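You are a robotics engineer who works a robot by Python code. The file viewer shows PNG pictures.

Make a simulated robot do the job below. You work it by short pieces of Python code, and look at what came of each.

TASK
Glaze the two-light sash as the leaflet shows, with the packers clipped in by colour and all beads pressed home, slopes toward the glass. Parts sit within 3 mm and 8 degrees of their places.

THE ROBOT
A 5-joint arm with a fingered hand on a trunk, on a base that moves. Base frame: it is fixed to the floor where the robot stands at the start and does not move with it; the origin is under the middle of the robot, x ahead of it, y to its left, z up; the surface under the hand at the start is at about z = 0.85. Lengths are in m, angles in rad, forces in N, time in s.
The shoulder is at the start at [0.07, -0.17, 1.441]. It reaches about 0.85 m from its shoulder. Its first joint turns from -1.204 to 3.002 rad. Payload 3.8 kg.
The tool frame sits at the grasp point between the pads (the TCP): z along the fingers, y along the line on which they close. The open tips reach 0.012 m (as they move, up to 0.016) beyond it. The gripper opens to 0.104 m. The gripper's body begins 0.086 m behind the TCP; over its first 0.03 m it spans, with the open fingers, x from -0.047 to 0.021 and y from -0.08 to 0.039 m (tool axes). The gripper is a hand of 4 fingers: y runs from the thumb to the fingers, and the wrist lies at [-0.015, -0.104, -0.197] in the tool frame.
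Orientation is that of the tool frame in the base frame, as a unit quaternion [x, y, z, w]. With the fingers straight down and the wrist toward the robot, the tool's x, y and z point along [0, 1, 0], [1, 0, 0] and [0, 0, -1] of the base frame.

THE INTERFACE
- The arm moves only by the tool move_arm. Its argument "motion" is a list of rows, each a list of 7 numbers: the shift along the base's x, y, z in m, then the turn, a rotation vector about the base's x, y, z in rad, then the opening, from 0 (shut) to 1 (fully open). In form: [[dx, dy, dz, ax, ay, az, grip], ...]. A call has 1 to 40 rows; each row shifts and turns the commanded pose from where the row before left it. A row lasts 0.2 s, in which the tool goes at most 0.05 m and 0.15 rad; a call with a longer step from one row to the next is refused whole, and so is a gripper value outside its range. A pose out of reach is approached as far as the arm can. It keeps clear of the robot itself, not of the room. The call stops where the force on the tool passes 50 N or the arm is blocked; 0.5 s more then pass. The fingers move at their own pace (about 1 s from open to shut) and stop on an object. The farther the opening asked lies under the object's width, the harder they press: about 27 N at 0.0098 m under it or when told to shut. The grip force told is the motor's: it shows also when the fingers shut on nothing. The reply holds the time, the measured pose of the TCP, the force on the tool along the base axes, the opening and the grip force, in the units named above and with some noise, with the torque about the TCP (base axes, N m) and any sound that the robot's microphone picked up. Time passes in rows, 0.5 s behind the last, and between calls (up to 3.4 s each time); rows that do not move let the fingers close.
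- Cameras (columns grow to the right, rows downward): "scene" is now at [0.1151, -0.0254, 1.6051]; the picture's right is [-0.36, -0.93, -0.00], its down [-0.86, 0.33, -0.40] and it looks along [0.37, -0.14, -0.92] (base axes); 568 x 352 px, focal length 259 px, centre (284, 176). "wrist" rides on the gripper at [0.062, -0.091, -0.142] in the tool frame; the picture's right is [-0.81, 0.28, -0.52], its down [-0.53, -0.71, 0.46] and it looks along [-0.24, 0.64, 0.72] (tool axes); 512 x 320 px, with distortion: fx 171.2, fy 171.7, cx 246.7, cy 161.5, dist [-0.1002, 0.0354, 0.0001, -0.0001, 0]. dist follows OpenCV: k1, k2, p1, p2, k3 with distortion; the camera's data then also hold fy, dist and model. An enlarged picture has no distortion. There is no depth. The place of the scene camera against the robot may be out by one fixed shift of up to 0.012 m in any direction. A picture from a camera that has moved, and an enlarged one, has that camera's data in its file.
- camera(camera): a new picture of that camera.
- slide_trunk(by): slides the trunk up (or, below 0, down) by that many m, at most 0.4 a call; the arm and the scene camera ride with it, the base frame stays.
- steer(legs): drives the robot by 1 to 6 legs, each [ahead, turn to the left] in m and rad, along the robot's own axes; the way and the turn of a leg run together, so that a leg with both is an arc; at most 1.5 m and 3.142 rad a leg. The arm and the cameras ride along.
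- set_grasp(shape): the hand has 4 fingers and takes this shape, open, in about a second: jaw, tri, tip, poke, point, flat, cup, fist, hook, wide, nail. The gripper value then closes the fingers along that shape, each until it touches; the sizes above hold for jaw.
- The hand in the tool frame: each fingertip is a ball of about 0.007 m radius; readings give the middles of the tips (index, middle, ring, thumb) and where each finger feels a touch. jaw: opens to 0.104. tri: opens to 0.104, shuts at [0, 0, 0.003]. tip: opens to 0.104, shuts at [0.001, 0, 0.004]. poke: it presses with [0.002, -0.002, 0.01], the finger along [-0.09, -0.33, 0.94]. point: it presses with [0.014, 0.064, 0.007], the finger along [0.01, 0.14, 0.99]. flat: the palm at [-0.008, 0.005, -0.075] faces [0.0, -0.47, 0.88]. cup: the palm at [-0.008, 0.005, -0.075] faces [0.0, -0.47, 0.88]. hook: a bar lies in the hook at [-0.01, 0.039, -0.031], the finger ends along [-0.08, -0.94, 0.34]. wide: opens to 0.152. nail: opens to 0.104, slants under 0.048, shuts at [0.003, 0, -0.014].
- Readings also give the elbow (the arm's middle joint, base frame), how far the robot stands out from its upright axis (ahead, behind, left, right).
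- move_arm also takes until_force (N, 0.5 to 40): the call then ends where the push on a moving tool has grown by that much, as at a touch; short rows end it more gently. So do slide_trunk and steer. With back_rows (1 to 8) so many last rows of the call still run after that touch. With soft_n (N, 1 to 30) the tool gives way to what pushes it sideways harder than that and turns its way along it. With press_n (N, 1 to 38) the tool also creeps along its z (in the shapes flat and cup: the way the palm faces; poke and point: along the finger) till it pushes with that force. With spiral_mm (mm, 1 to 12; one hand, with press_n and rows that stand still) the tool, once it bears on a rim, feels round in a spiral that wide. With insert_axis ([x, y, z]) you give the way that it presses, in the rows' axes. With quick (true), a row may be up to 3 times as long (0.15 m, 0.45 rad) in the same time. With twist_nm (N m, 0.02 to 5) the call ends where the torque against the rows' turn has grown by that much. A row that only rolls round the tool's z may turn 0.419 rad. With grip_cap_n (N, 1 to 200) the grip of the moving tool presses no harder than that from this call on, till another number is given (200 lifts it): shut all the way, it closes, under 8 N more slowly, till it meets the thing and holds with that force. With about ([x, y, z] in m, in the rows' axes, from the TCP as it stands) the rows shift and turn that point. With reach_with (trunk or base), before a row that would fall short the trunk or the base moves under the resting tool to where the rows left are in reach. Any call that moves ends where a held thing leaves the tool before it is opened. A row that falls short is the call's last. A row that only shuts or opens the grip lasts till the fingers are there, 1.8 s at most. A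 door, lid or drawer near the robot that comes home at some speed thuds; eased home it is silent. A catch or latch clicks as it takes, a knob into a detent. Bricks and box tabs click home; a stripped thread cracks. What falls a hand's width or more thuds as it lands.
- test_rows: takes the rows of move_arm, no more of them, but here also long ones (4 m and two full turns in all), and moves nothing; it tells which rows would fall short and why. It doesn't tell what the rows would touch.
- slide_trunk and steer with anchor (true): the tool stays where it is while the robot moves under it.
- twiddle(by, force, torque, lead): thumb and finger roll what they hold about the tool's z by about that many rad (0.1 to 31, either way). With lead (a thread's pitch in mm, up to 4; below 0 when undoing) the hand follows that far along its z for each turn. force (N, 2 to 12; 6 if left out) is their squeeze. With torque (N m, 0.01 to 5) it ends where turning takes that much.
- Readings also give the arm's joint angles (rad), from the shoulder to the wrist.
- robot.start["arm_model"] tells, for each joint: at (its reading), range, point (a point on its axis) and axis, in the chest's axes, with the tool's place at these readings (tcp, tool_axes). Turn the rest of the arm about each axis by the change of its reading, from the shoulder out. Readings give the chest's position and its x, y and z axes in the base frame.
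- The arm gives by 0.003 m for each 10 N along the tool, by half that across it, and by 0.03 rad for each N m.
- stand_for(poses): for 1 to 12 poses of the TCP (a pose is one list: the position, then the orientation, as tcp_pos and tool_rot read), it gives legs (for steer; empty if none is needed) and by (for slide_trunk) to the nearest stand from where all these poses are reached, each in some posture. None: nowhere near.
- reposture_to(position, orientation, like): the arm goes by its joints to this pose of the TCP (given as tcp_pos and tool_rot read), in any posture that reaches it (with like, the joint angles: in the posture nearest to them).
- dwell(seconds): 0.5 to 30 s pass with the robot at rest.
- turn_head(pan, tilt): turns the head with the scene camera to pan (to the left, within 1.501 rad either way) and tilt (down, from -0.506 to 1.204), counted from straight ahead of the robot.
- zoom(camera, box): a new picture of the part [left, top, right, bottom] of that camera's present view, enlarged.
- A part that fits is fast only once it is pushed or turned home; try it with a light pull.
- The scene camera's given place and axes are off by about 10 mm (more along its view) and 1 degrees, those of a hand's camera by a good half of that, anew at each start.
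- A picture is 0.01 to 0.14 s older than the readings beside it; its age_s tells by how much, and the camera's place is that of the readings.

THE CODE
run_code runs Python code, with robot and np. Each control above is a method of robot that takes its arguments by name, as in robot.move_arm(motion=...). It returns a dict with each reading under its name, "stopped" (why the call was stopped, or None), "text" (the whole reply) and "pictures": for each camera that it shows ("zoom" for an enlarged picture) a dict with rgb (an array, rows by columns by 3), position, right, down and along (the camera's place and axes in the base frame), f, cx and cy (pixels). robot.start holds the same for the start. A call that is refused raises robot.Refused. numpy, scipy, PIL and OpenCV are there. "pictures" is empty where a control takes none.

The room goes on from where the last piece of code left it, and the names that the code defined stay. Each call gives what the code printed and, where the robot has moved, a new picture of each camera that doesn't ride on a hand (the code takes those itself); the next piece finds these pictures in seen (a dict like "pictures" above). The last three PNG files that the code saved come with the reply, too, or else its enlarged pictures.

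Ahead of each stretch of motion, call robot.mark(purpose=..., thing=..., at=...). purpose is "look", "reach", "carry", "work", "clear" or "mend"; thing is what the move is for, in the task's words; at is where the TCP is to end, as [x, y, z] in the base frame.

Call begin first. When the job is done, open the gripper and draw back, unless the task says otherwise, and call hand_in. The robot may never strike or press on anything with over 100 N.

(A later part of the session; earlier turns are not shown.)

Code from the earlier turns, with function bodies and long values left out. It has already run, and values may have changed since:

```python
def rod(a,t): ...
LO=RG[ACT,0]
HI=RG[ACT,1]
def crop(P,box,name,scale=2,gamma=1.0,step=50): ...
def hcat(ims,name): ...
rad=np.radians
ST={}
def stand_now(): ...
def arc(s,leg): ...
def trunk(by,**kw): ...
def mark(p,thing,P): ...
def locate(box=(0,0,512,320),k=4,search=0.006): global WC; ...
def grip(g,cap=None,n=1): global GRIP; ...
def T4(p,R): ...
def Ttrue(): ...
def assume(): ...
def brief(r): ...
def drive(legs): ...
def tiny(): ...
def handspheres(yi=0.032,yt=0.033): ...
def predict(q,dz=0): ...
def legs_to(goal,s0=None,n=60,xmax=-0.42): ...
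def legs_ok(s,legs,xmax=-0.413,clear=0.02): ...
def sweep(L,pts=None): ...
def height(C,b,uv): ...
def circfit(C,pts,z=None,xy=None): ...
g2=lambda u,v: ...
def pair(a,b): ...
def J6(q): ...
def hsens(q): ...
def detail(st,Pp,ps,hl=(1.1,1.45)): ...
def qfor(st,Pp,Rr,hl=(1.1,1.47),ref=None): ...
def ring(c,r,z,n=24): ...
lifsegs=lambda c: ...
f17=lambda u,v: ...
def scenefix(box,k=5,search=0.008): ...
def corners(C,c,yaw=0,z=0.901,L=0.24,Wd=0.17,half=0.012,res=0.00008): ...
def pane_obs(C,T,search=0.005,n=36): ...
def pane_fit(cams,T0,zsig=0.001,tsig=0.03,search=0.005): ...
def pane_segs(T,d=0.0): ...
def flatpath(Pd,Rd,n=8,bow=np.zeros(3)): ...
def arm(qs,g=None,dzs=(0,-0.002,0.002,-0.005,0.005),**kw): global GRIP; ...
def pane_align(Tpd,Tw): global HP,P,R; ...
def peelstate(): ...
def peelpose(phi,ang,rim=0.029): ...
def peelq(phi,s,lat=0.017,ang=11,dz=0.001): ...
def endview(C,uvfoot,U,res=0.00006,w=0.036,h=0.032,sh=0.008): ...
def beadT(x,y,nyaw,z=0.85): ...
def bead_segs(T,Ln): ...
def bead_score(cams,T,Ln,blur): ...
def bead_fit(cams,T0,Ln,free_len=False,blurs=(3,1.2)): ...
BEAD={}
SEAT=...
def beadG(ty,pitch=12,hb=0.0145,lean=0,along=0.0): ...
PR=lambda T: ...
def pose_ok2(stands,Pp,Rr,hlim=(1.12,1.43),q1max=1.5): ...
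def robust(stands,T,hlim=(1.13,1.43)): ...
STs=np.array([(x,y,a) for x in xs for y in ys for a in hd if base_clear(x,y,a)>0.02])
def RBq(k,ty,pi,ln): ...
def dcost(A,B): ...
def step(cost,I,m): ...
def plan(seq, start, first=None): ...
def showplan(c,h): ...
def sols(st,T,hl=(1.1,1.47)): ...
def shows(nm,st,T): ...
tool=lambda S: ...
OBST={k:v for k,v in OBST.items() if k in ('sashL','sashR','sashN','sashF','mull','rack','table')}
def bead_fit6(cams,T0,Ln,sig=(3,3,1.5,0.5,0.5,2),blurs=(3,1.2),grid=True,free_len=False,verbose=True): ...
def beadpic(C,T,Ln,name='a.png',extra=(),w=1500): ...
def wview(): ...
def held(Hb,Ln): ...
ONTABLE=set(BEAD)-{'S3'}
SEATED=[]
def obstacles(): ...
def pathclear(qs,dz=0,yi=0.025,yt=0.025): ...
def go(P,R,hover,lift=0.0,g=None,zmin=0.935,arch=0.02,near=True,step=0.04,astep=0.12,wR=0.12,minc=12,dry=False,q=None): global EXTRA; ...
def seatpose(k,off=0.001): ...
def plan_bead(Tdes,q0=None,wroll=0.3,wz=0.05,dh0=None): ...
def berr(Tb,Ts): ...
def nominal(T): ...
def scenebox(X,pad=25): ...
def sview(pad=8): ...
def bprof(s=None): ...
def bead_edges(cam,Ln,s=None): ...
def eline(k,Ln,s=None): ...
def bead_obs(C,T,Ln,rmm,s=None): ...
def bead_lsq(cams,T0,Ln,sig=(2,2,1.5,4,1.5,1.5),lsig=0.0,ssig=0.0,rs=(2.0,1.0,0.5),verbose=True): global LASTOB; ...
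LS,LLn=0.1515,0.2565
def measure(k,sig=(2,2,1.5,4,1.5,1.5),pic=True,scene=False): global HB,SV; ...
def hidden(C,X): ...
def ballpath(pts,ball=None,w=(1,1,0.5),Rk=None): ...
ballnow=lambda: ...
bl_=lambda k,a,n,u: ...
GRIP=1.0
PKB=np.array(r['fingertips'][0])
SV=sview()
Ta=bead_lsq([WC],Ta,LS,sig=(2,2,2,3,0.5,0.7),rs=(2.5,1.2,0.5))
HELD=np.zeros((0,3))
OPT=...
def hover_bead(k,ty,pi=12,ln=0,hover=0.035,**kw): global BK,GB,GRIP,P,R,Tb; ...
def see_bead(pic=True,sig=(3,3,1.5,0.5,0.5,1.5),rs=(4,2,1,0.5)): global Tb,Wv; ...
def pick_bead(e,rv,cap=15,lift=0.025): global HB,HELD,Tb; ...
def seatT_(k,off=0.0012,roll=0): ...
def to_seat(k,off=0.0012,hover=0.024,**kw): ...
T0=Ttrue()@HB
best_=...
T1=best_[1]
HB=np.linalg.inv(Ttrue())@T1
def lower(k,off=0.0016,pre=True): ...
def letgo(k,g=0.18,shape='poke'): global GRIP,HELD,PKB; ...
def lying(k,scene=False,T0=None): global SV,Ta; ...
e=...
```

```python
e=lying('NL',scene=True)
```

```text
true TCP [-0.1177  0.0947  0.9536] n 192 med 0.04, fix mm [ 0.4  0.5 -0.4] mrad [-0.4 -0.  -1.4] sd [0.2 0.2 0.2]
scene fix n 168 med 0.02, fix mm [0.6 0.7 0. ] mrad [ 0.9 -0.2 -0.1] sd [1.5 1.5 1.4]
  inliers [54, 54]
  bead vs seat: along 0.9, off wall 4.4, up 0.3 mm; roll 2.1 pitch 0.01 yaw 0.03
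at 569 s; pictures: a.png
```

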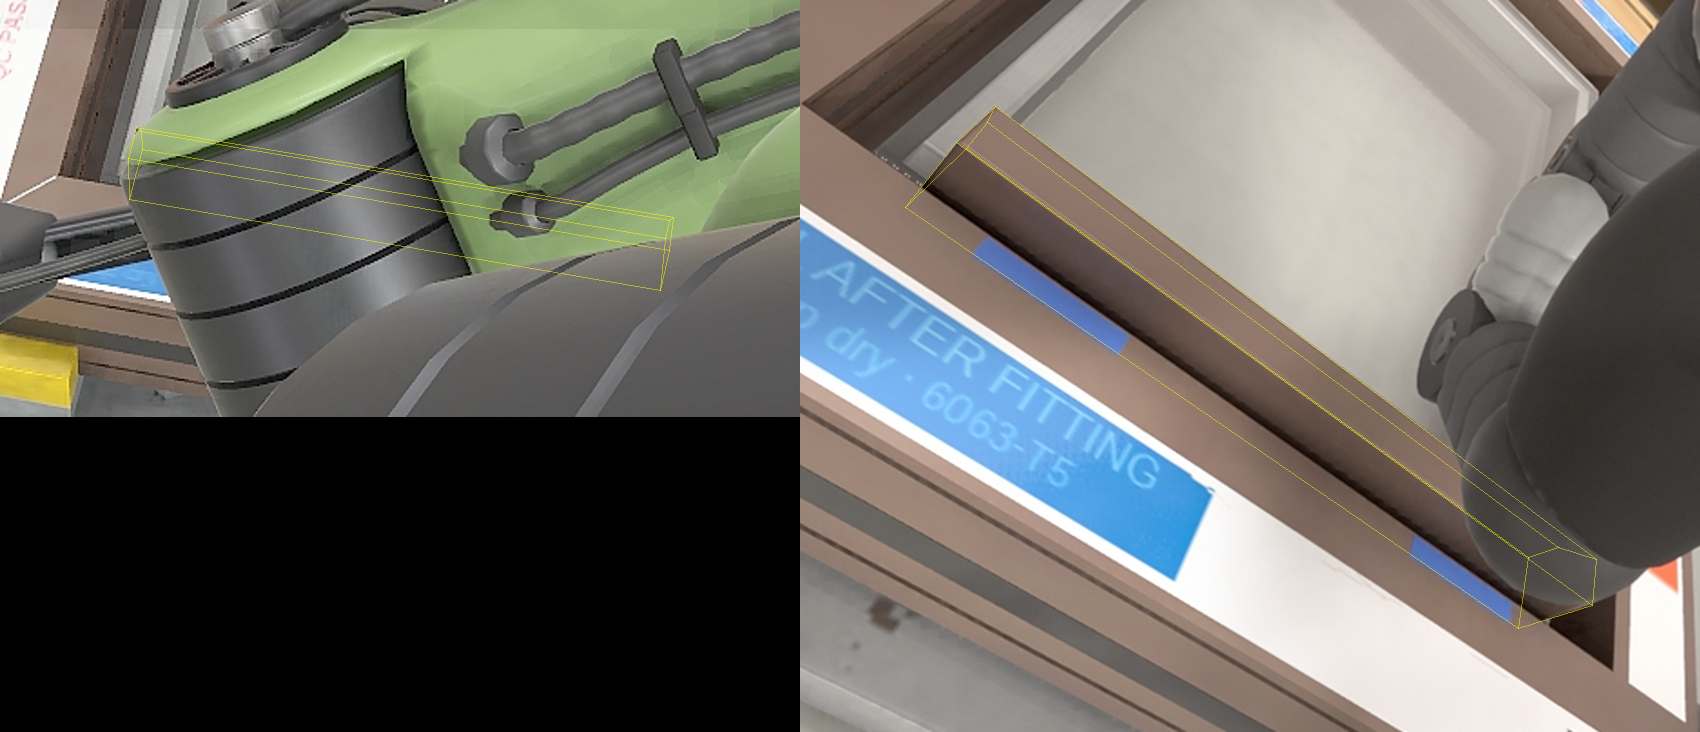

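```python
k='NL'
print(np.round((np.linalg.inv(SEAT[k])@np.r_[ballnow(),1])[:3]*1000,1) if ballnow() is not None else '')
qs=ballpath([bl_(k,0,0.035,0.030),bl_(k,0,0.034,0.014)]); print(pathclear(qs))
tiny()
```

```text
[13.  12.4 45.5]
  turn at the end [ 0.2  2.4 -1.1] [-0.68  1.01  2.   -1.51  1.83]
{'sashN': (-2.6, 'thumb', '4/4'), 'panes': (1.5, 'thumb', '4/4')}
at 569 s; pictures: a.png
```

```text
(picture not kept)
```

```python
mark('work','short bead',bl_(k,0,0.020,0.011)-ST['Rt']@PKB)
qs=ballpath([bl_(k,0.004,0.025,0.039),bl_(k,0.001,0.036,0.027),bl_(k,0,0.035,0.014)]); r=arm(qs,step=0.012)
locate((0,0,512,320)); print(np.round((np.linalg.inv(SEAT[k])@np.r_[ballnow(),1])[:3]*1000,1))
r=arm(ballpath([bl_(k,0,0.030,0.0115),bl_(k,0,0.020,0.011)]),step=0.004,until_force=6)
e=lying(k); print(np.round((np.linalg.inv(SEAT[k])@np.r_[ballnow(),1])[:3]*1000,1))
```

```text
turn at the end [ 0.2  2.3 -1.1] [-0.68  1.02  2.   -1.51  1.83]
t 570.8 [-0.0983  0.1062  0.9224] F [0.2, 0.8, 0.5] w 0.0000 ff 0 h 1.3859
true TCP [-0.095   0.1074  0.9217] n 144 med 0.04, fix mm [-0.4  1.1 -0.5] mrad [-0.1 -0.2 -0.4] sd [0.2 0.1 0.2]
[ 0.4 35.  13.5]
  turn at the end [ 0.1  1.3 -0.6] [-0.67  0.99  2.03 -1.53  1.82]
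t 572.3 [-0.1107  0.1067  0.9207] F [3.1, -0.6, 1.6] w 0.0000 ff 0 h 1.3859
true TCP [-0.1093  0.1081  0.9191] n 145 med 0.04, fix mm [ 0.6  1.3 -0. ] mrad [-0.3 -1.3 -0.3] sd [0.2 0.2 0.2]
  inliers [35, 21]
  bead vs seat: along 0.7, off wall -0.2, up 0.4 mm; roll 1.0 pitch -0.01 yaw -0.14
[-0.4 20.6 11. ]
at 572 s; pictures: scene, a.png
```

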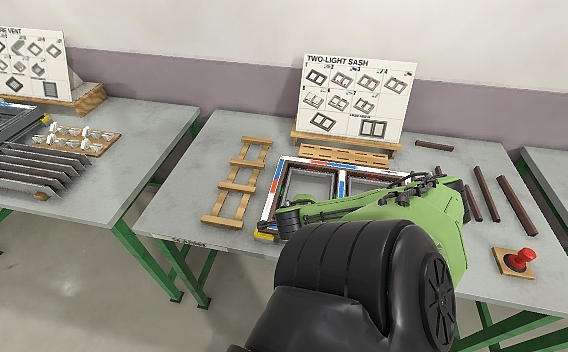

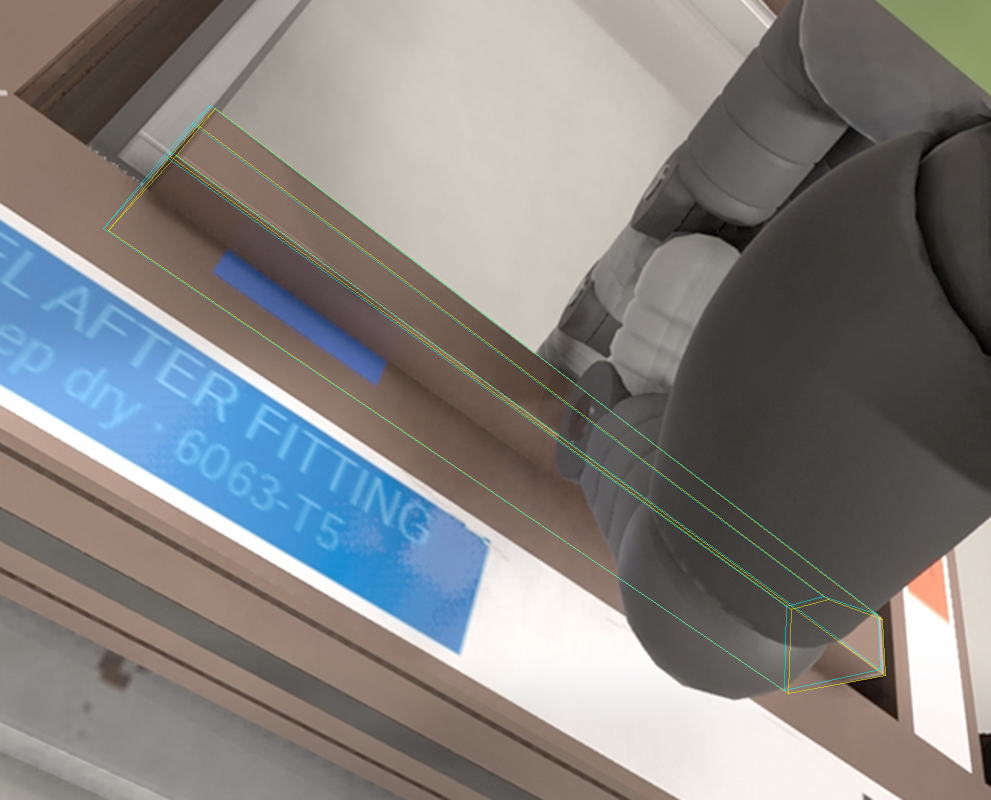

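```python
mark('work','short bead',bl_(k,0,0.006,0.027)-ST['Rt']@PKB)
r=arm(ballpath([bl_(k,0,0.026,0.022),bl_(k,0,0.020,0.035),bl_(k,0,0.006,0.037)]),step=0.012)
assume(); print(np.round((np.linalg.inv(SEAT[k])@np.r_[ballnow(),1])[:3]*1000,1))
r=trunk(-0.02,until_force=20); print(r['text'][:600])
e=lying(k); print(np.round((np.linalg.inv(SEAT[k])@np.r_[ballnow(),1])[:3]*1000,1))
```

```text
turn at the end [-0.1 -1.7  0.7] [-0.73  1.05  2.14 -1.62  1.88]
t 573.8 [-0.1262  0.106   0.9461] F [0.8, 0.1, 0.1] w 0.0000 ff 0 h 1.3875
[ 0.6  5.7 37.4]
t 575.6 [-0.1276  0.1084  0.9379] F [0.7, 0.4, 4.6] w 0.0000 ff 0 h 1.3762 the force on the tool changed by as much as was asked; the c snap
time_s: 575.6
tcp_pos: [0.2755, -0.0023, 0.9379]
tool_rot: [0.771, 0.622, -0.009, 0.132]
contact_force: [0.7, 0.4, 4.6]
torque: [0.07, -0.07, 0.07]
gripper_width: 0.0
finger_force: 0.0
shape: poke
fingertips: [[0.0026, -0.0009, 0.0017], [-0.0089, -0.0041, -0.0466], [-0.0251, -0.0073, -0.0548], [0.0064, -0.0042, -0.0406]]
touch: [[0.0053, 0.0032, 0.0092], -, -, -]
joint angles: [-0.71, 1.037, 0.0, 2.145, 0.0, -1.637, 1.859]
elbow: [0.1311, -0.2134, 1.225]
trunk travel left (down, up): [-0.827, 0.113]
robot x, y, heading: [-0.2687, 0.025, 1.075]
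stands out: [0.302, 0.272, 0.309, 0.541]
chest pos
true TCP [-0.1242  0.1093  0.9367] n 142 med 0.04, fix mm [-0.1  0.4 -1.1] mrad [-0.7  1.2 -1.3] sd [0.3 0.2 0.3]
  inliers [27, 27]
  bead vs seat: along -0.0, off wall 1.1, up 0.2 mm; roll 2.3 pitch 0.01 yaw -0.17
[-1.6  5.8 28.6]
at 576 s; pictures: scene, a.png
```

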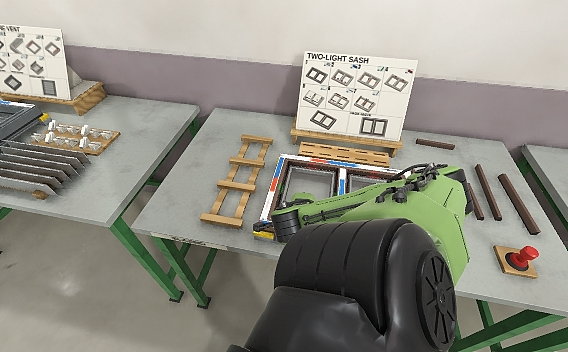

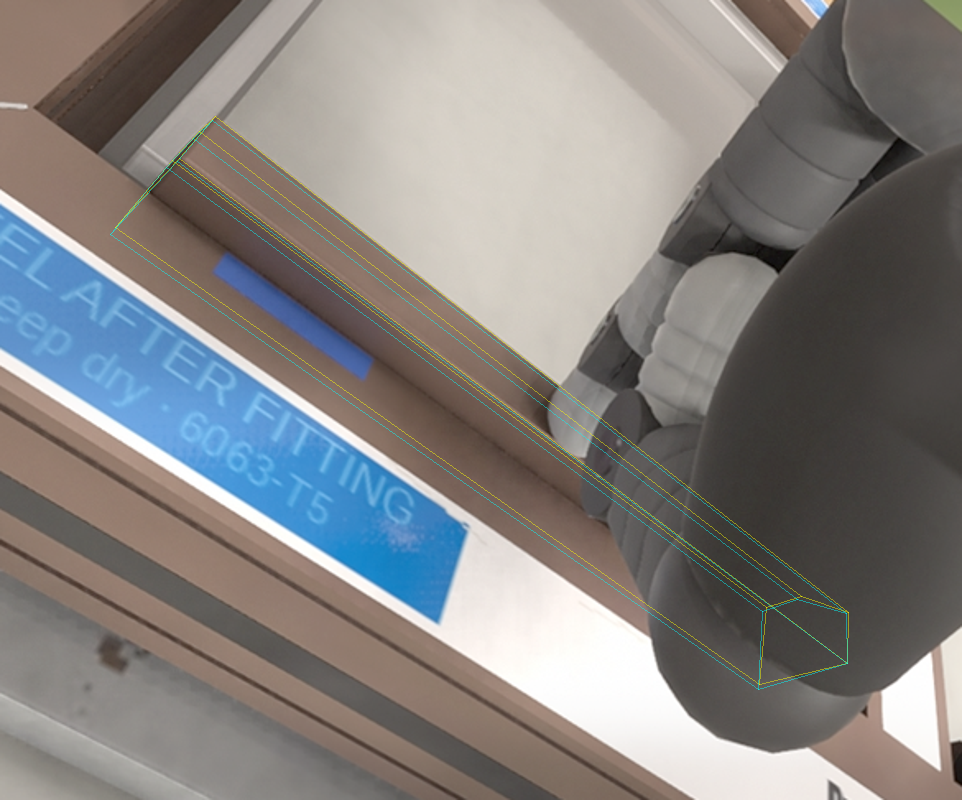

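```python
SEATED.append('NL'); print(r['text'][600:])
print(OPT); print(len(STs))
for seq in ([('S1','FR','F'),('S4','FL','T')],[('S1','FL','F'),('S4','FR','T')],[('S4','FL','T'),('S1','FR','F')],[('S4','FR','T'),('S1','FL','F')],[('S1','FR','T'),('S4','FL','T')],[('S1','FL','T'),('S4','FR','T')],[('S1','FR','F'),('S4','FL','F')],[('S1','FL','F'),('S4','FR','F')]):
    try: print(seq); showplan(*plan(seq,stand_now()))
    except Exception as ex: print(ex)
tiny()
```

```text
ition: [-0.2695, 0.0227, 1.3762]
chest axes: [[0.4762, 0.8794, 0.0002], [-0.8794, 0.4762, 0.0002], [0.0001, -0.0003, 1.0]]
head pan, tilt: [-1.098, 0.801]
heard: snap
stopped: the force on the tool changed by as much as was asked; the commanded pose is now the measured one
[(12, 0, 0.0), (12, -8, 0.03), (12, 8, 0.03), (12, -15, 0.08), (12, 15, 0.08), (8, 0, 0.06), (8, -8, 0.09), (8, 8, 0.09), (8, -15, 0.14), (8, 15, 0.14)]
4389
[('S1', 'FR', 'F'), ('S4', 'FL', 'T')]
cost 1.96
    ('S1', 'F', 8, -15) [-0.535 -0.31  66.005] m 0.15 h 1.39
    ('FR', 'F', 8, -15) [-0.535 -0.31  66.005] m 0.51 h 1.42
    ('S4', 'T', 12, -15) [-0.415 -0.23  34.003] m 0.44 h 1.24
    ('FL', 'T', 12, -15) [-0.415 -0.23  82.006] m 0.25 h 1.16
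[('S1', 'FL', 'F'), ('S4', 'FR', 'T')]
cost 2.21
    ('S1', 'F', 8, 0) [-0.505 -0.47  98.007] m 0.13 h 1.42
    ('FL', 'F', 8, 0) [-0.475 -0.35  82.006] m 0.38 h 1.40
    ('S4', 'T', 12, -15) [-0.445 -0.31  50.004] m 0.19 h 1.29
    ('FR', 'T', 12, -15) [-0.445 -0.31  66.005] m 0.17 h 1.16
[('S4', 'FL', 'T'), ('S1', 'FR', 'F')]
cost 2.20
    ('S4', 'T', 12, -15) [-0.445 -0.27  42.003] m 0.25 h 1.25
    ('FL', 'T', 12, -15) [-0.445 -0.19  82.006] m 0.16 h 1.18
    ('S1', 'F', 8, -15) [-0.445 -0.19  58.004] m 0.10 h 1.41
    ('FR', 'F', 8, -15) [-0.445 -0.19  58.004] m 0.42 h 1.44
[('S4', 'FR', 'T'), ('S1', 'FL', 'F')]
cost 2.23
    ('S4', 'T', 12, -15) [-0.445 -0.31  50.004] m 0.19 h 1.29
    ('FR', 'T', 12, -15) [-0.445 -0.31  66.005] m 0.17 h 1.16
    ('S1', 'F', 8, -15) [-0.445 -0.31  58.004] m 0.11 h 1.42
    ('FL', 'F', 8, -15) [-0.445 -0.31  90.007] m 0.36 h 1.44
[('S1', 'FR', 'T'), ('S4', 'FL', 'T')]
cost 2.24
    ('S1', 'T', 12, -8) [-0.505 -0.39  58.004] m 0.18 h 1.42
    ('FR', 'T', 12, -8) [-0.445 -0.31  66.005] m 0.12 h 1.16
    ('S4', 'T', 12, -15) [-0.445 -0.31  50.004] m 0.19 h 1.29
    ('FL', 'T', 12, -15) [-0.415 -0.27  90.007] m 0.23 h 1.17
[('S1', 'FL', 'T'), ('S4', 'FR', 'T')]
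cost 2.32
    ('S1', 'T', 12, -8) [-0.475  0.09  26.002] m 0.21 h 1.30
    ('FL', 'T', 12, -8) [-0.415 -0.27  90.007] m 0.20 h 1.15
    ('S4', 'T', 12, -15) [-0.415 -0.31  50.004] m 0.38 h 1.31
    ('FR', 'T', 12, -15) [-0.415 -0.31  66.005] m 0.15 h 1.20
[('S1', 'FR', 'F'), ('S4', 'FL', 'F')]
cost 99.00
[('S1', 'FL', 'F'), ('S4', 'FR', 'F')]
cost 99.00
at 576 s; pictures: a.png
```

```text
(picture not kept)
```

```python
import itertools
st=(-0.52,-0.31,rad(66))
shows('S1',st,BEAD['S1'][0]@beadG('F',8,lean=-15)); shows('FR',st,SEAT['FR']@beadG('F',8,lean=-15)); print(np.round(ST['q'],2),LO,HI)
for b in ['L1','L2','L3','L4','LL','LR','RL','RR']:
    for ty in 'TF':
        print(b,ty,[int((RBq(b,ty,pi,ln)[0]>0.1).sum()) for pi,ln,pen in OPT])
tiny()
```

```text
S1 ['h 1.400 m 0.15 s 0.8 [-1.01  1.16  1.01  0.56  0.66]']
FR ['h 1.419 m 0.51 s 2.0 [ 0.27  0.58  1.26 -1.49  0.93]']
[-0.71  1.04  2.14 -1.64  1.86] [-1.1519 -0.4014  0.0349 -2.0071 -3.002 ] [2.9671 2.5656 2.5133 2.0071 3.002 ]
L1 T [81, 56, 124, 38, 159, 69, 44, 106, 31, 149]
L1 F [108, 167, 73, 328, 55, 215, 417, 144, 648, 100]
L2 T [65, 42, 104, 29, 147, 57, 38, 92, 22, 129]
L2 F [53, 108, 29, 267, 17, 108, 274, 54, 502, 31]
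L3 T [42, 26, 65, 15, 101, 35, 23, 58, 11, 96]
L3 F [21, 54, 6, 170, 1, 49, 161, 14, 346, 5]
L4 T [89, 138, 46, 183, 14, 104, 170, 47, 210, 15]
L4 F [13, 8, 26, 6, 48, 23, 11, 40, 9, 68]
LL T [1, 2, 2, 1, 6, 1, 1, 2, 1, 6]
LL F [140, 125, 194, 165, 245, 326, 361, 468, 405, 454]
LR T [705, 714, 681, 700, 653, 702, 751, 668, 736, 632]
LR F [9, 4, 16, 2, 30, 11, 6, 23, 3, 41]
RL T [24, 17, 33, 18, 49, 22, 15, 32, 12, 52]
RL F [161, 171, 181, 246, 195, 337, 408, 393, 519, 365]
RR T [621, 665, 590, 682, 555, 624, 665, 575, 705, 518]
RR F [13, 9, 26, 6, 54, 24, 12, 37, 10, 73]
at 576 s; pictures: a.png
```

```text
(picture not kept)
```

```python
for st in [(-0.52,-0.31,66),(-0.51,-0.32,66),(-0.52,-0.33,68),(-0.51,-0.35,70),(-0.52,-0.30,64),(-0.50,-0.34,68)]:
    st=(st[0],st[1],rad(st[2])); print(np.round(st,2)); shows('S1',st,BEAD['S1'][0]@beadG('F',8,lean=-15)); shows('FR',st,SEAT['FR']@beadG('F',8,lean=-15))
L=legs_to(np.array([-0.52,-0.31,rad(66)])); sweep(L)
tiny()
```

```text
[-0.52 -0.31  1.15]
S1 ['h 1.400 m 0.15 s 0.8 [-1.01  1.16  1.01  0.56  0.66]']
FR ['h 1.419 m 0.51 s 2.0 [ 0.27  0.58  1.26 -1.49  0.93]']
[-0.51 -0.32  1.15]
S1 ['h 1.407 m 0.15 s 0.7 [-1.01  1.15  1.06  0.51  0.65]']
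FR ['h 1.395 m 0.42 s 2.3 [ 0.28  0.58  1.35 -1.59  0.93]']
[-0.52 -0.33  1.19]
S1 ['h 1.407 m 0.15 s 0.7 [-1.    1.14  1.02  0.53  0.67]']
FR ['h 1.419 m 0.52 s 2.0 [ 0.29  0.59  1.21 -1.49  0.95]']
[-0.51 -0.35  1.22]
S1 ['h 1.420 m 0.16 s 0.7 [-0.99  1.1   1.05  0.48  0.65]']
FR ['h 1.417 m 0.49 s 2.0 [ 0.29  0.59  1.22 -1.52  0.98]']
[-0.52 -0.3   1.12]
S1 ['h 1.393 m 0.14 s 0.8 [-1.01  1.19  1.03  0.56  0.66]']
FR ['h 1.398 m 0.45 s 2.2 [ 0.28  0.58  1.33 -1.56  0.9 ]']
[-0.5  -0.34  1.19]
S1 ['h 1.420 m 0.16 s 0.7 [-1.    1.11  1.1   0.45  0.64]']
FR ['h 1.391 m 0.39 s 2.3 [ 0.28  0.59  1.36 -1.62  0.96]']
  legs [(-0.085, 51), (-0.247, -5), (-0.038, -53)] cost 0.87
   ([-0.67, -0.01], 91, [-0.18, 0.23, 0.94])
   ([-0.67, -0.04], 107, [-0.26, 0.34, 0.94])
   ([-0.65, -0.06], 125, [-0.38, 0.41, 0.94])
   ([-0.61, -0.13], 123, [-0.32, 0.34, 0.94])
   ([-0.56, -0.2], 121, [-0.27, 0.26, 0.94])
   ([-0.52, -0.27], 119, [-0.21, 0.18, 0.94])
   ([-0.52, -0.28], 102, [-0.08, 0.05, 0.94])
   ([-0.52, -0.3], 84, [-0.0, -0.11, 0.94])
   ([-0.52, -0.31], 66, [0.03, -0.29, 0.94])
at 576 s; pictures: a.png
```

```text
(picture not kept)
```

```python
s0=stand_now()
# all two-leg drives on a grid; keep the cheapest for each stand cell
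best={}
for d0 in np.arange(-0.5,0.21,0.04):
  for t0 in rad(np.arange(-60,61,6.)):
    s1=legs_ok(s0,[(d0,t0)],xmax=-0.42)
    if s1 is None: continue
    for d1 in np.arange(-0.4,0.25,0.04):
      for t1 in rad(np.arange(-60,61,6.)):
        s2=arc(s1,(d1,t1))
        if s2[0]>-0.42: continue
        c=abs(d0)+abs(d1)+0.2*(abs(t0)+abs(t1)); key=(round(s2[0]/0.02),round(s2[1]/0.02),round(np.degrees(s2[2])/4))
        if key not in best or c<best[key][0]: best[key]=(c,[(d0,t0),(d1,t1)],s2)
print(len(best)); BL=list(best.values()); SS=np.array([b[2] for b in BL]); CC=np.array([b[0] for b in BL])
sel=np.nonzero((SS[:,0]>-0.72)&(CC<0.85))[0]; print(len(sel))
for ty,pi,ln in (('F',8,-15),('F',12,-15),('F',8,-8),('T',12,-15),('T',12,0),('T',12,15)):
    m1,h1=robust(SS[sel],BEAD['S1'][0]@beadG(ty,pi,lean=ln),(1.12,1.43)); I=sel[m1>0.1]
    o=I[np.argsort(CC[I])[:3]]; print(ty,pi,ln,len(I),[(round(CC[i],2),np.round(SS[i]*[1,1,57.3],2).tolist()) for i in o])
    if not len(I): continue
    for s in ('FR','FL'):
        m2,h2=robust(SS[I],SEAT[s]@beadG(ty,pi,lean=ln),(1.12,1.445)); J=I[m2>0.1]; o=J[np.argsort(CC[J])[:3]]; print('    ',s,[(round(CC[i],2),np.round(SS[i]*[1,1,57.3],2).tolist(),[(round(d,2),round(np.degrees(t))) for d,t in BL[i][1]]) for i in o])
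tiny()
```

```text
29004
10931
F 8 -15 242 [(np.float64(0.63), [-0.67, -0.36, 61.75]), (np.float64(0.63), [-0.66, -0.32, 61.75]), (np.float64(0.64), [-0.66, -0.28, 49.75])]
     FR [(np.float64(0.68), [-0.63, -0.27, 61.75], [(np.float64(-0.3), 48), (np.float64(-0.0), -60)]), (np.float64(0.7), [-0.62, -0.31, 67.75], [(np.float64(-0.34), 48), (np.float64(-0.0), -54)]), (np.float64(0.7), [-0.63, -0.31, 67.75], [(np.float64(-0.14), 48), (np.float64(-0.2), -54)])]
     FL []
F 12 -15 122 [(np.float64(0.63), [-0.67, -0.32, 49.75]), (np.float64(0.64), [-0.66, -0.28, 49.75]), (np.float64(0.67), [-0.65, -0.48, 85.75])]
     FR []
     FL []
F 8 -8 125 [(np.float64(0.69), [-0.65, -0.36, 55.75]), (np.float64(0.7), [-0.64, -0.31, 55.75]), (np.float64(0.71), [-0.61, -0.47, 85.75])]
     FR []
     FL []
T 12 -15 5 [(np.float64(0.43), [-0.46, 0.11, 25.75]), (np.float64(0.45), [-0.43, 0.11, 19.75]), (np.float64(0.49), [-0.42, 0.1, 19.75])]
     FR []
     FL []
T 12 0 35 [(np.float64(0.35), [-0.51, 0.11, 25.75]), (np.float64(0.35), [-0.51, 0.1, 25.75]), (np.float64(0.39), [-0.5, 0.09, 25.75])]
     FR []
     FL []
T 12 15 167 [(np.float64(0.31), [-0.54, 0.08, 25.75]), (np.float64(0.31), [-0.55, 0.09, 25.75]), (np.float64(0.35), [-0.51, 0.1, 25.75])]
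     FR []
     FL []
at 576 s; pictures: a.png
```

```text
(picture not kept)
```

```python
st=(-0.55,-0.31,rad(66)); shows('S1',st,BEAD['S1'][0]@beadG('F',8,lean=-15)); shows('FR',st,SEAT['FR']@beadG('F',8,lean=-15))
L=legs_to(np.array(st)); 
mark('clear','short bead',ST['pt']+[0,0,0.06]); trunk(0.06); sweep(L)
e=lying('NL')
mark('reach','short bead',PR(BEAD['S1'][0]@beadG('F',8,lean=-15))[0]); r=drive(L); print(r['stopped'])
shows('S1',stand_now(),BEAD['S1'][0]@beadG('F',8,lean=-15)); shows('FR',stand_now(),SEAT['FR']@beadG('F',8,lean=-15))
```

```text
S1 ['h 1.375 m 0.15 s 0.9 [-1.01  1.22  0.93  0.64  0.72]']
FR ['h 1.423 m 0.61 s 1.9 [ 0.35  0.6   1.09 -1.4   0.89]']
  legs [(-0.087, 46), (-0.227, -5), (-0.044, -49)] cost 0.83
t 576.8 [-0.1268  0.1093  0.9962] F [-0.7, 0.6, -0.3] w 0.0000 ff 0 h 1.4357
   ([-0.67, -0.01], 89, [-0.17, 0.22, 0.99])
   ([-0.66, -0.04], 104, [-0.25, 0.31, 0.99])
   ([-0.65, -0.07], 120, [-0.35, 0.38, 0.99])
   ([-0.62, -0.13], 118, [-0.3, 0.31, 0.99])
   ([-0.58, -0.2], 117, [-0.25, 0.23, 0.99])
   ([-0.55, -0.27], 115, [-0.2, 0.16, 0.99])
   ([-0.54, -0.28], 99, [-0.1, 0.03, 0.99])
   ([-0.54, -0.29], 83, [-0.03, -0.12, 0.99])
   ([-0.55, -0.31], 66, [-0.0, -0.29, 0.99])
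true TCP [-0.1249  0.1089  0.9951] n 187 med 0.05, fix mm [0.8 1.4 0.3] mrad [ 0.7 -0.2  0. ] sd [0.2 0.2 0.3]
  inliers [65, 66]
  bead vs seat: along 0.4, off wall 1.0, up 0.3 mm; roll 2.1 pitch -0.00 yaw -0.16
t 583.0 [-0.0043 -0.2998  0.9962] F [-0.5, 0.3, -0.1] w 0.0000 ff 0 h 1.4343
  stand -0.549 -0.310 65.6
None
S1 ['h 1.375 m 0.14 s 0.9 [-1.01  1.23  0.94  0.63  0.72]']
FR ['h 1.415 m 0.58 s 2.0 [ 0.35  0.6   1.12 -1.43  0.88]']
at 583 s; pictures: scene, a.png
```

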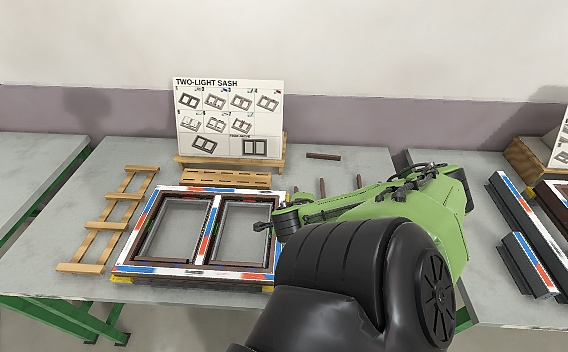

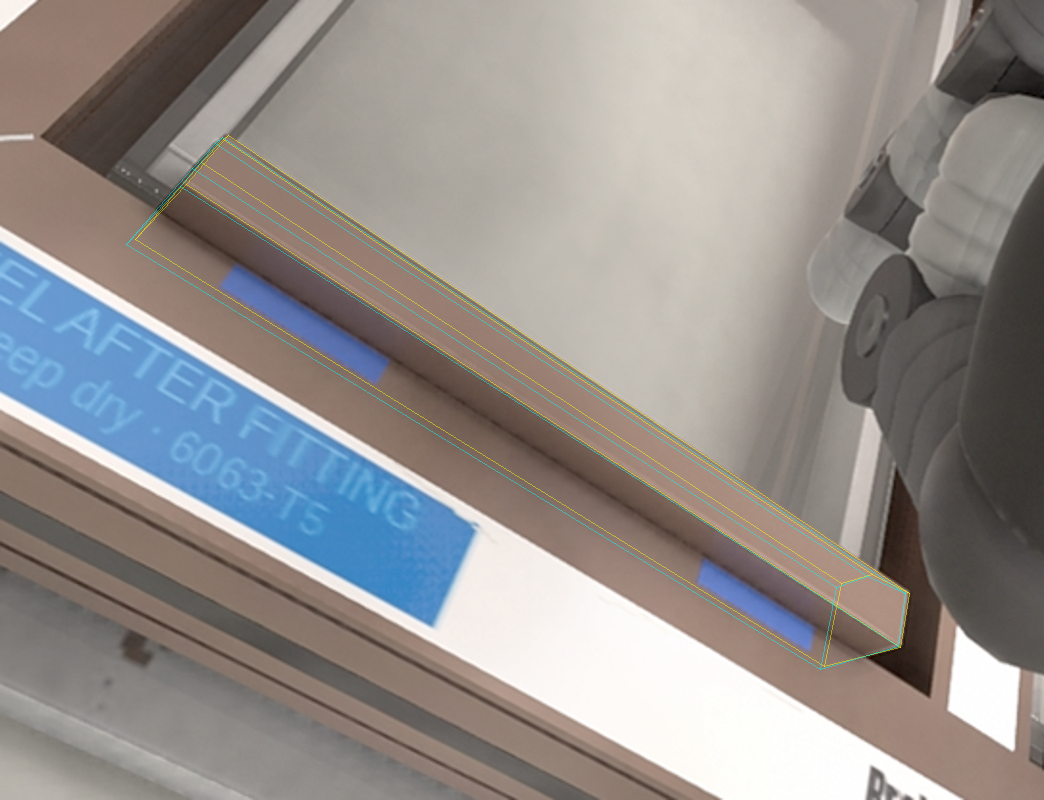

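```python
print({k:(np.round(v[0],3).tolist(),np.round(v[1],3).tolist()) for k,v in OBST.items()})
assume(); GB=beadG('F',8,lean=-15); P,R=PR(BEAD['S1'][0]@GB); print(P)
qs=go(P,R,0.035,zmin=0.94,arch=0.03,near=False,dry=True)
for q in qs: p_,R_=predict(q); print(np.round(p_,3),np.round(R_[:,2],2),np.round(q,2))
S_,nm=handspheres(0.025,0.025); X=P+S_[:,:3]@R.T
for kk,(lo,hi) in obstacles().items():
    d=np.linalg.norm(np.maximum(np.maximum(np.array(lo)-X,X-np.array(hi)),0),axis=1)-S_[:,3]
    if d.min()<0.03: print(kk,round(d.min()*1000,1),nm[d.argmin()])
tiny()
```

```text
{'sashL': ([-0.164, 0.204, 0.866], [0.164, 0.238, 0.918]), 'sashR': ([-0.164, -0.238, 0.866], [0.164, -0.204, 0.918]), 'sashN': ([-0.164, -0.238, 0.866], [-0.129, 0.238, 0.918]), 'sashF': ([0.129, -0.238, 0.866], [0.164, 0.238, 0.918]), 'mull': ([-0.13, -0.015, 0.866], [0.13, 0.015, 0.918]), 'rack': ([0.197, -0.175, 0.85], [0.28, 0.175, 0.898]), 'table': ([-0.213, -0.7, 0.8], [0.52, 0.655, 0.85]), 'lifter': ([-0.117, -0.54, 0.86], [-0.08, -0.504, 0.929]), 'board': ([0.36, -0.22, 0.85], [0.52, 0.22, 1.18]), 'shelf': ([0.3, -0.23, 0.85], [0.52, 0.23, 0.9])}
[ 0.1187 -0.4645  0.8692]
  path: rows 16, lowest 0.909, highest TCP 0.996, most tilt 26 deg +0.000 h 1.378 [-1.01  1.23  0.96  0.61  0.72]
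  clear {}
[ 0.025 -0.288  0.988] [ 0.19 -0.23 -0.96] [-0.7   1.08  2.06 -1.48  1.73]
[ 0.055 -0.277  0.984] [ 0.22 -0.24 -0.95] [-0.69  1.12  1.98 -1.33  1.61]
[ 0.087 -0.268  0.986] [ 0.27 -0.25 -0.93] [-0.68  1.17  1.89 -1.18  1.5 ]
[ 0.12  -0.265  0.989] [ 0.33 -0.27 -0.91] [-0.7   1.24  1.79 -1.    1.41]
[ 0.151 -0.272  0.983] [ 0.36 -0.26 -0.9 ] [-0.76  1.32  1.65 -0.73  1.33]
[ 0.172 -0.293  0.968] [ 0.33 -0.21 -0.92] [-0.83  1.37  1.46 -0.35  1.27]
[ 0.176 -0.328  0.957] [ 0.28 -0.16 -0.95] [-0.87  1.37  1.26  0.03  1.17]
[ 0.164 -0.372  0.946] [ 0.25 -0.13 -0.96] [-0.91  1.33  1.12  0.31  1.03]
[ 0.144 -0.418  0.936] [ 0.25 -0.13 -0.96] [-0.96  1.28  1.02  0.5   0.88]
[ 0.119 -0.464  0.925] [ 0.26 -0.13 -0.96] [-1.01  1.23  0.96  0.61  0.72]
table 4.7 index
L3 19.1 thumb
S1 4.0 thumb
L2 20.1 index
at 583 s; pictures: a.png
```

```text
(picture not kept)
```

```python
e,rv=hover_bead('S1','F',8,-15)
```

```text
t 583.9 [-0.0043 -0.2997  0.9961] F [-0.2, 0.1, -0.1] w 0.0931 ff 0 h 1.4343
  path: rows 16, lowest 0.909, highest TCP 0.996, most tilt 25 deg +0.000 h 1.378 [-1.01  1.23  0.96  0.61  0.72]
  clear {}
t 588.0 [ 0.1171 -0.4636  0.9239] F [-0.1, 0.3, 0.3] w 0.0335 ff 0 h 1.4343
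t 589.0 [ 0.1176 -0.4622  0.9045] F [-0.9, 0.2, -0.2] w 0.0335 ff 0 h 1.4138
  bead [ 0.1237 -0.4597  0.8513] n [49] med 0.06 moved [-4.3  0.4  1.3] [0.12 0.22 0.6 ] sd [1.7 0.4 1.1] [0.43 0.47 0.22]  
  hand err (along, across, up) [ 5.  -2.6 33.9] deg [-0.2 -0.3 -0.6]
at 589 s; pictures: scene, a.png
```

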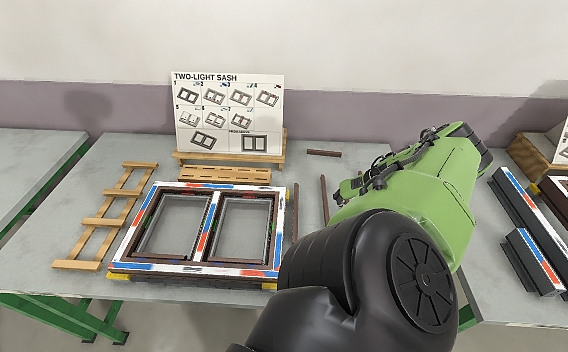

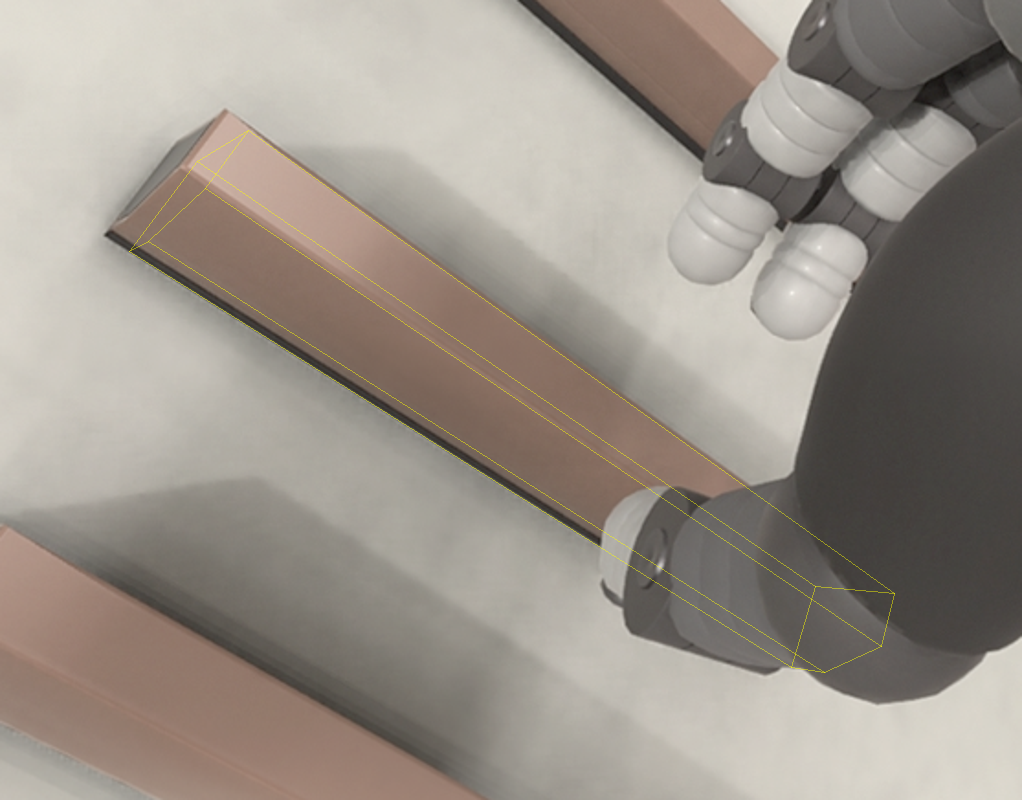

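```python
Wv=wview(); out=[]
for da in (-0.004,0,0.003,0.006,0.009):
    T=bead_lsq([Wv],BEAD['S1'][0]@T4([da,0,0],np.eye(3)),LS,sig=(3,3,0.7,0.5,0.5,1.5),rs=(3,2,1,0.5)); out.append((int(np.sum(np.abs(LASTOB[1])<0.0003)),T)); print(da,out[-1][0])
Tb=max(out,key=lambda o:o[0])[1]; e,rv=see_bead(sig=(1.5,1.5,0.7,0.5,0.5,1),rs=(1,0.5))
```

```text
  bead [ 0.1238 -0.4594  0.8502] n [44] med 0.06 moved [-0.4  0.   0.2] [ 0.25 -0.01  0.7 ] sd [3.  0.3 0.7] [0.43 0.48 0.24]  
-0.004 35
  bead [ 0.1185 -0.4595  0.8502] n [50] med 0.06 moved [0.8 0.  0.2] [ 0.32 -0.08  0.74] sd [1.1 0.2 0.6] [0.42 0.47 0.22]  
0 43
  bead [ 0.116  -0.4596  0.8502] n [50] med 0.05 moved [0.3 0.1 0.2] [ 0.33 -0.04  0.75] sd [1.2 0.2 0.6] [0.41 0.47 0.21]  
0.003 39
  bead [ 0.1133 -0.4597  0.8502] n [51] med 0.05 moved [-0.   0.1  0.3] [ 0.36 -0.02  0.75] sd [3.  0.2 0.6] [0.41 0.48 0.22]  
0.006 40
  bead [ 0.1103 -0.4598  0.8502] n [50] med 0.06 moved [-0.   0.1  0.3] [ 0.37 -0.03  0.74] sd [3.  0.2 0.6] [0.41 0.49 0.22]  
0.009 38
  bead [ 0.1185 -0.4596  0.8503] n [54] med 0.02 moved [-0.1 -0.   0.2] [0.21 0.01 0.04] sd [1.3 0.2 0.6] [0.4  0.46 0.2 ]  
  hand err (along, across, up) [ 0.1 -2.  34.8] deg [-0.6 -0.  -0.8]
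at 589 s; pictures: a.png
```

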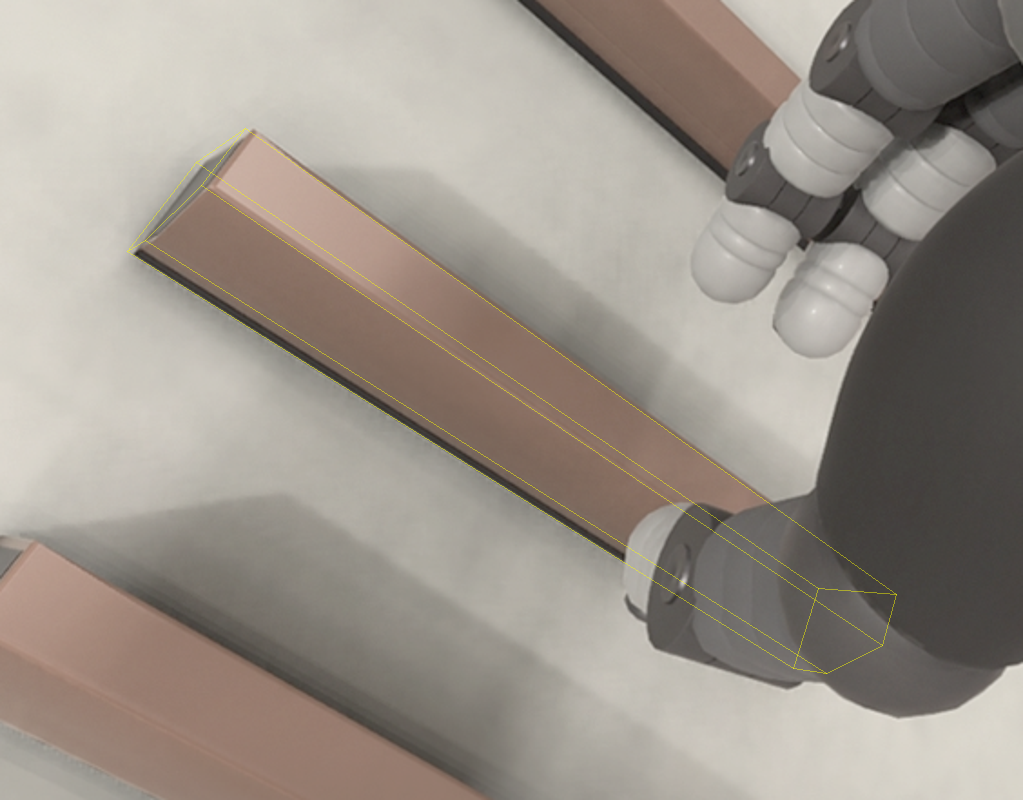

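```python
Tb=Tb@T4([-0.0006,0,0],np.eye(3)); pick_bead(e,rv)
```

```text
t 591.9 [ 0.1175 -0.4623  0.8699] F [0.6, -1.3, -0.3] w 0.0335 ff 0 h 1.3776
  bead [ 0.1178 -0.4589  0.8512] n [49] med 0.12 moved [ 1.2 -0.8  0.9] [ 0.4  -0.31  0.11] sd [1.1 0.3 0.8] [0.45 0.41 0.2 ]  
  hand err (along, across, up) [-1.1 -2.8 -1.7] deg [-1.   0.3 -0.9]
t 593.5 [ 0.1168 -0.4636  0.8703] F [0.5, 0.5, 0.8] w 0.0095 ff 15 h 1.3780
  tips [0.0082, 0.0111, 0.0037] [0.0002, -0.0139, 0.0023]
t 594.7 [ 0.1168 -0.4635  0.8703] F [-0.8, 0.4, 1.3] w 0.0091 ff 15 h 1.3780
t 595.7 [ 0.1162 -0.4654  0.8949] F [-0.4, 0.5, -0.9] w 0.0090 ff 15 h 1.4036
[[0.0081, 0.0064, 0.0041], [-0.0087, 0.0051, 0.0035], None, [0.0005, -0.0077, 0.0047]]
  bead [ 0.1203 -0.4587  0.8757] n [81] med 0.05 moved [-2.8 -2.1 -0.7] [-0.01 -1.   -2.05] sd [0.1 0.4 0.6] [0.69 0.42 0.19]  
  touches on the bead [[9.1, -1.3, 11.2], [-6.8, -0.4, 16.7], [1.9, 12.6, 14.5]] turned [-0.1 -1.1 -2.1]
at 596 s; pictures: scene, a.png
```

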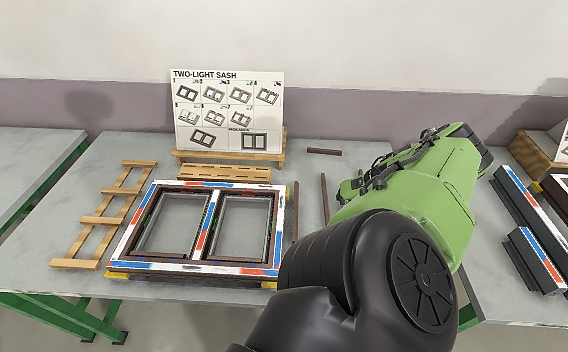

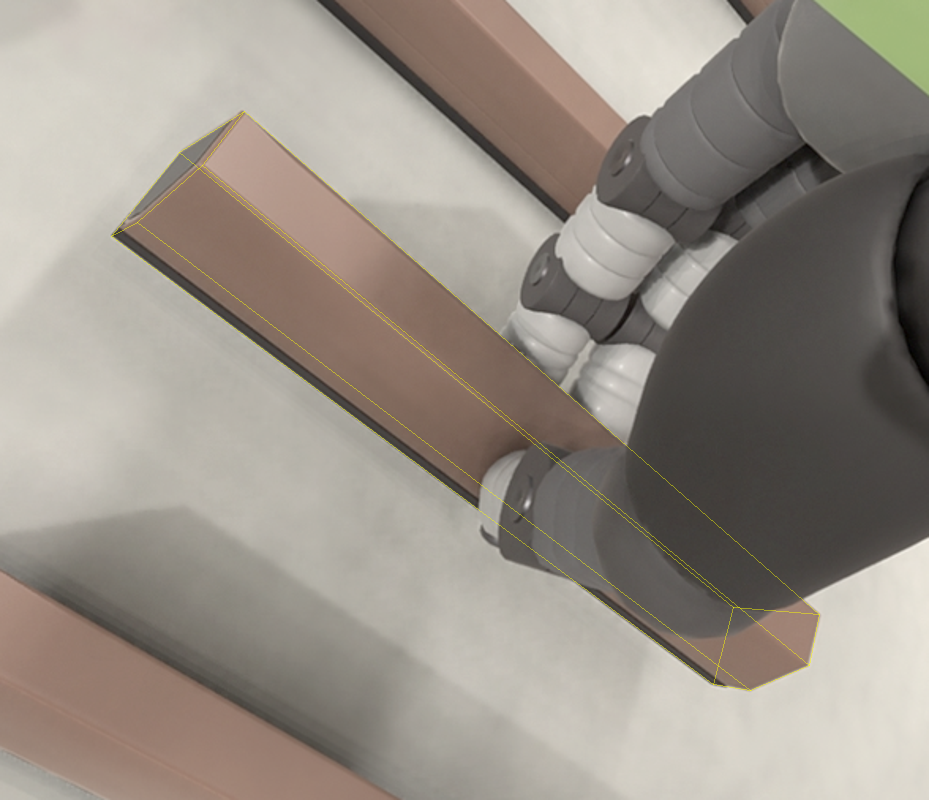

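```python
k='FR'; assume(); T=seatT_(k,0.0012); qd=plan_bead(seatpose(k,0.0012),nominal(T),wroll=0.5,wz=0.02)
qs=go(*PR(T),0.024,q=qd,arch=0.03,zmin=0.95,lift=0.06,dry=True)
up=max(0.06,qd[1]+0.024)
for q in qs: p_,R_=predict(q,up); print(np.round(p_,3),np.round(R_[:,2],2),np.round(q,2), np.round((p_+HELD@R_.T)[:,2].min(),3))
tiny()
```

```text
plan: err mm [0. 0.] deg [-0.1  0.  -0. ] dh -0.0217 s 2.4
  path: rows 18, lowest 0.874, highest TCP 0.947, most tilt 23 deg +0.060 h 1.382 [ 0.34  0.62  1.25 -1.54  0.86]
  clear {}
[ 0.16  -0.421  0.965] [ 0.25 -0.13 -0.96] [-0.91  1.25  0.98  0.46  0.93] 0.946
[ 0.196 -0.38   0.978] [ 0.27 -0.1  -0.96] [-0.8   1.25  1.03  0.26  1.11] 0.958
[ 0.225 -0.338  0.991] [ 0.31 -0.09 -0.95] [-0.67  1.23  1.11 -0.    1.23] 0.97
[ 0.242 -0.297  1.004] [ 0.36 -0.09 -0.93] [-0.51  1.17  1.21 -0.33  1.28] 0.981
[ 0.241 -0.261  1.006] [ 0.37 -0.16 -0.92] [-0.29  1.04  1.27 -0.67  1.18] 0.984
[ 0.227 -0.227  1.004] [ 0.28 -0.23 -0.93] [-0.07  0.91  1.27 -0.96  1.07] 0.982
[ 0.205 -0.194  1.   ] [ 0.17 -0.28 -0.95] [ 0.09  0.81  1.25 -1.15  0.96] 0.978
[ 0.179 -0.164  0.996] [ 0.06 -0.3  -0.95] [ 0.2   0.73  1.23 -1.29  0.88] 0.975
[ 0.151 -0.135  0.998] [-0.03 -0.3  -0.95] [ 0.28  0.67  1.23 -1.42  0.85] 0.978
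[ 0.123 -0.107  1.004] [-0.12 -0.28 -0.95] [ 0.34  0.62  1.25 -1.54  0.86] 0.986
at 596 s; pictures: a.png
```

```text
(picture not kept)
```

```python
mark('carry','short bead',PR(seatT_('FR'))[0]); e=to_seat('FR',lift=0.03)
```

```text
plan: err mm [0. 0.] deg [-0.1  0.  -0. ] dh -0.0217 s 2.4
  path: rows 17, lowest 0.874, highest TCP 0.972, most tilt 28 deg +0.030 h 1.382 [ 0.34  0.62  1.25 -1.54  0.86]
  clear {}
t 596.8 [ 0.1175 -0.4632  0.9234] F [-0.3, 0.5, -0.4] w 0.0075 ff 15 h 1.4335
t 601.1 [ 0.1211 -0.1091  0.9746] F [0.7, -1.0, 0.1] w 0.0075 ff 15 h 1.4357
t 602.1 [ 0.1212 -0.1091  0.9455] F [0.2, 0.0, 0.2] w 0.0075 ff 15 h 1.4067
true TCP [ 0.1217 -0.1074  0.9442] n 73 med 0.04, fix mm [-1.1  0.7 -1.1] mrad [ 0.4  0.1 -1.1] sd [0.3 0.1 0.2]
  bead [ 0.1279 -0.111   0.9258] n [79] med 0.15 moved [-0.5  0.3 -1. ] [-7.    1.44 -0.86] sd [1.6 0.5 0.9] [0.59 0.75 0.3 ]  
  bead vs seat: along -1.7, off wall 0.3, up 21.3 mm; roll -7.1 pitch 1.45 yaw -0.99
at 602 s; pictures: scene, a.png
```

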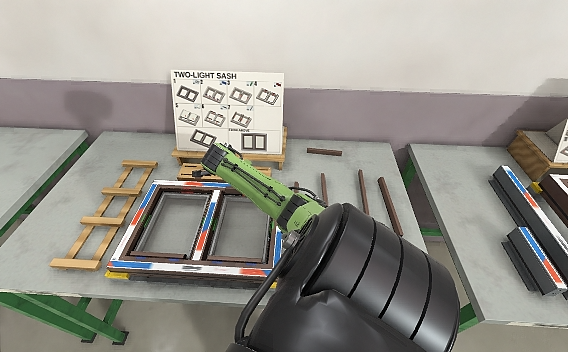

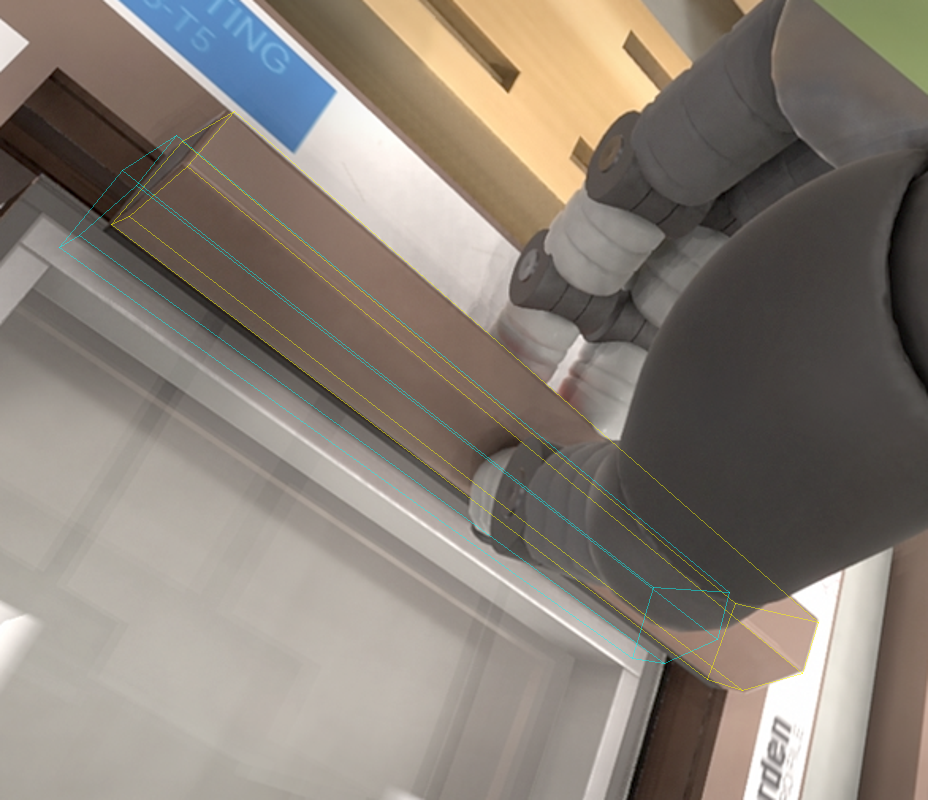

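```python
e=measure('FR',sig=(2,2,1.5,2,1.5,1.5),scene=True); hcat([beadpic(SV,Ttrue()@HB,LS,None,w=800),beadpic(WC,Ttrue()@HB,LS,None,w=900)],'a.png')
```

```text
true TCP [ 0.1217 -0.1074  0.9442] n 72 med 0.05, fix mm [-1.1  0.7 -1.1] mrad [ 0.5  0.1 -1.2] sd [0.3 0.1 0.3]
scene fix n 289 med 0.03, fix mm [ 0.2  1.5 -0.3] mrad [ 0.4 -0.4 -0.7] sd [0.9 1.3 1.1]
  bead [ 0.1281 -0.1102  0.9249] n [77, 33] med 0.13 moved [ 1.3 -0.3 -0.9] [ 0.66  1.52 -0.53] sd [0.2 0.2 0.3] [0.5  0.35 0.16]  
  bead vs seat: along -0.9, off wall 0.1, up 20.4 mm; roll -6.4 pitch 2.92 yaw -1.63
at 602 s; pictures: a.png
```

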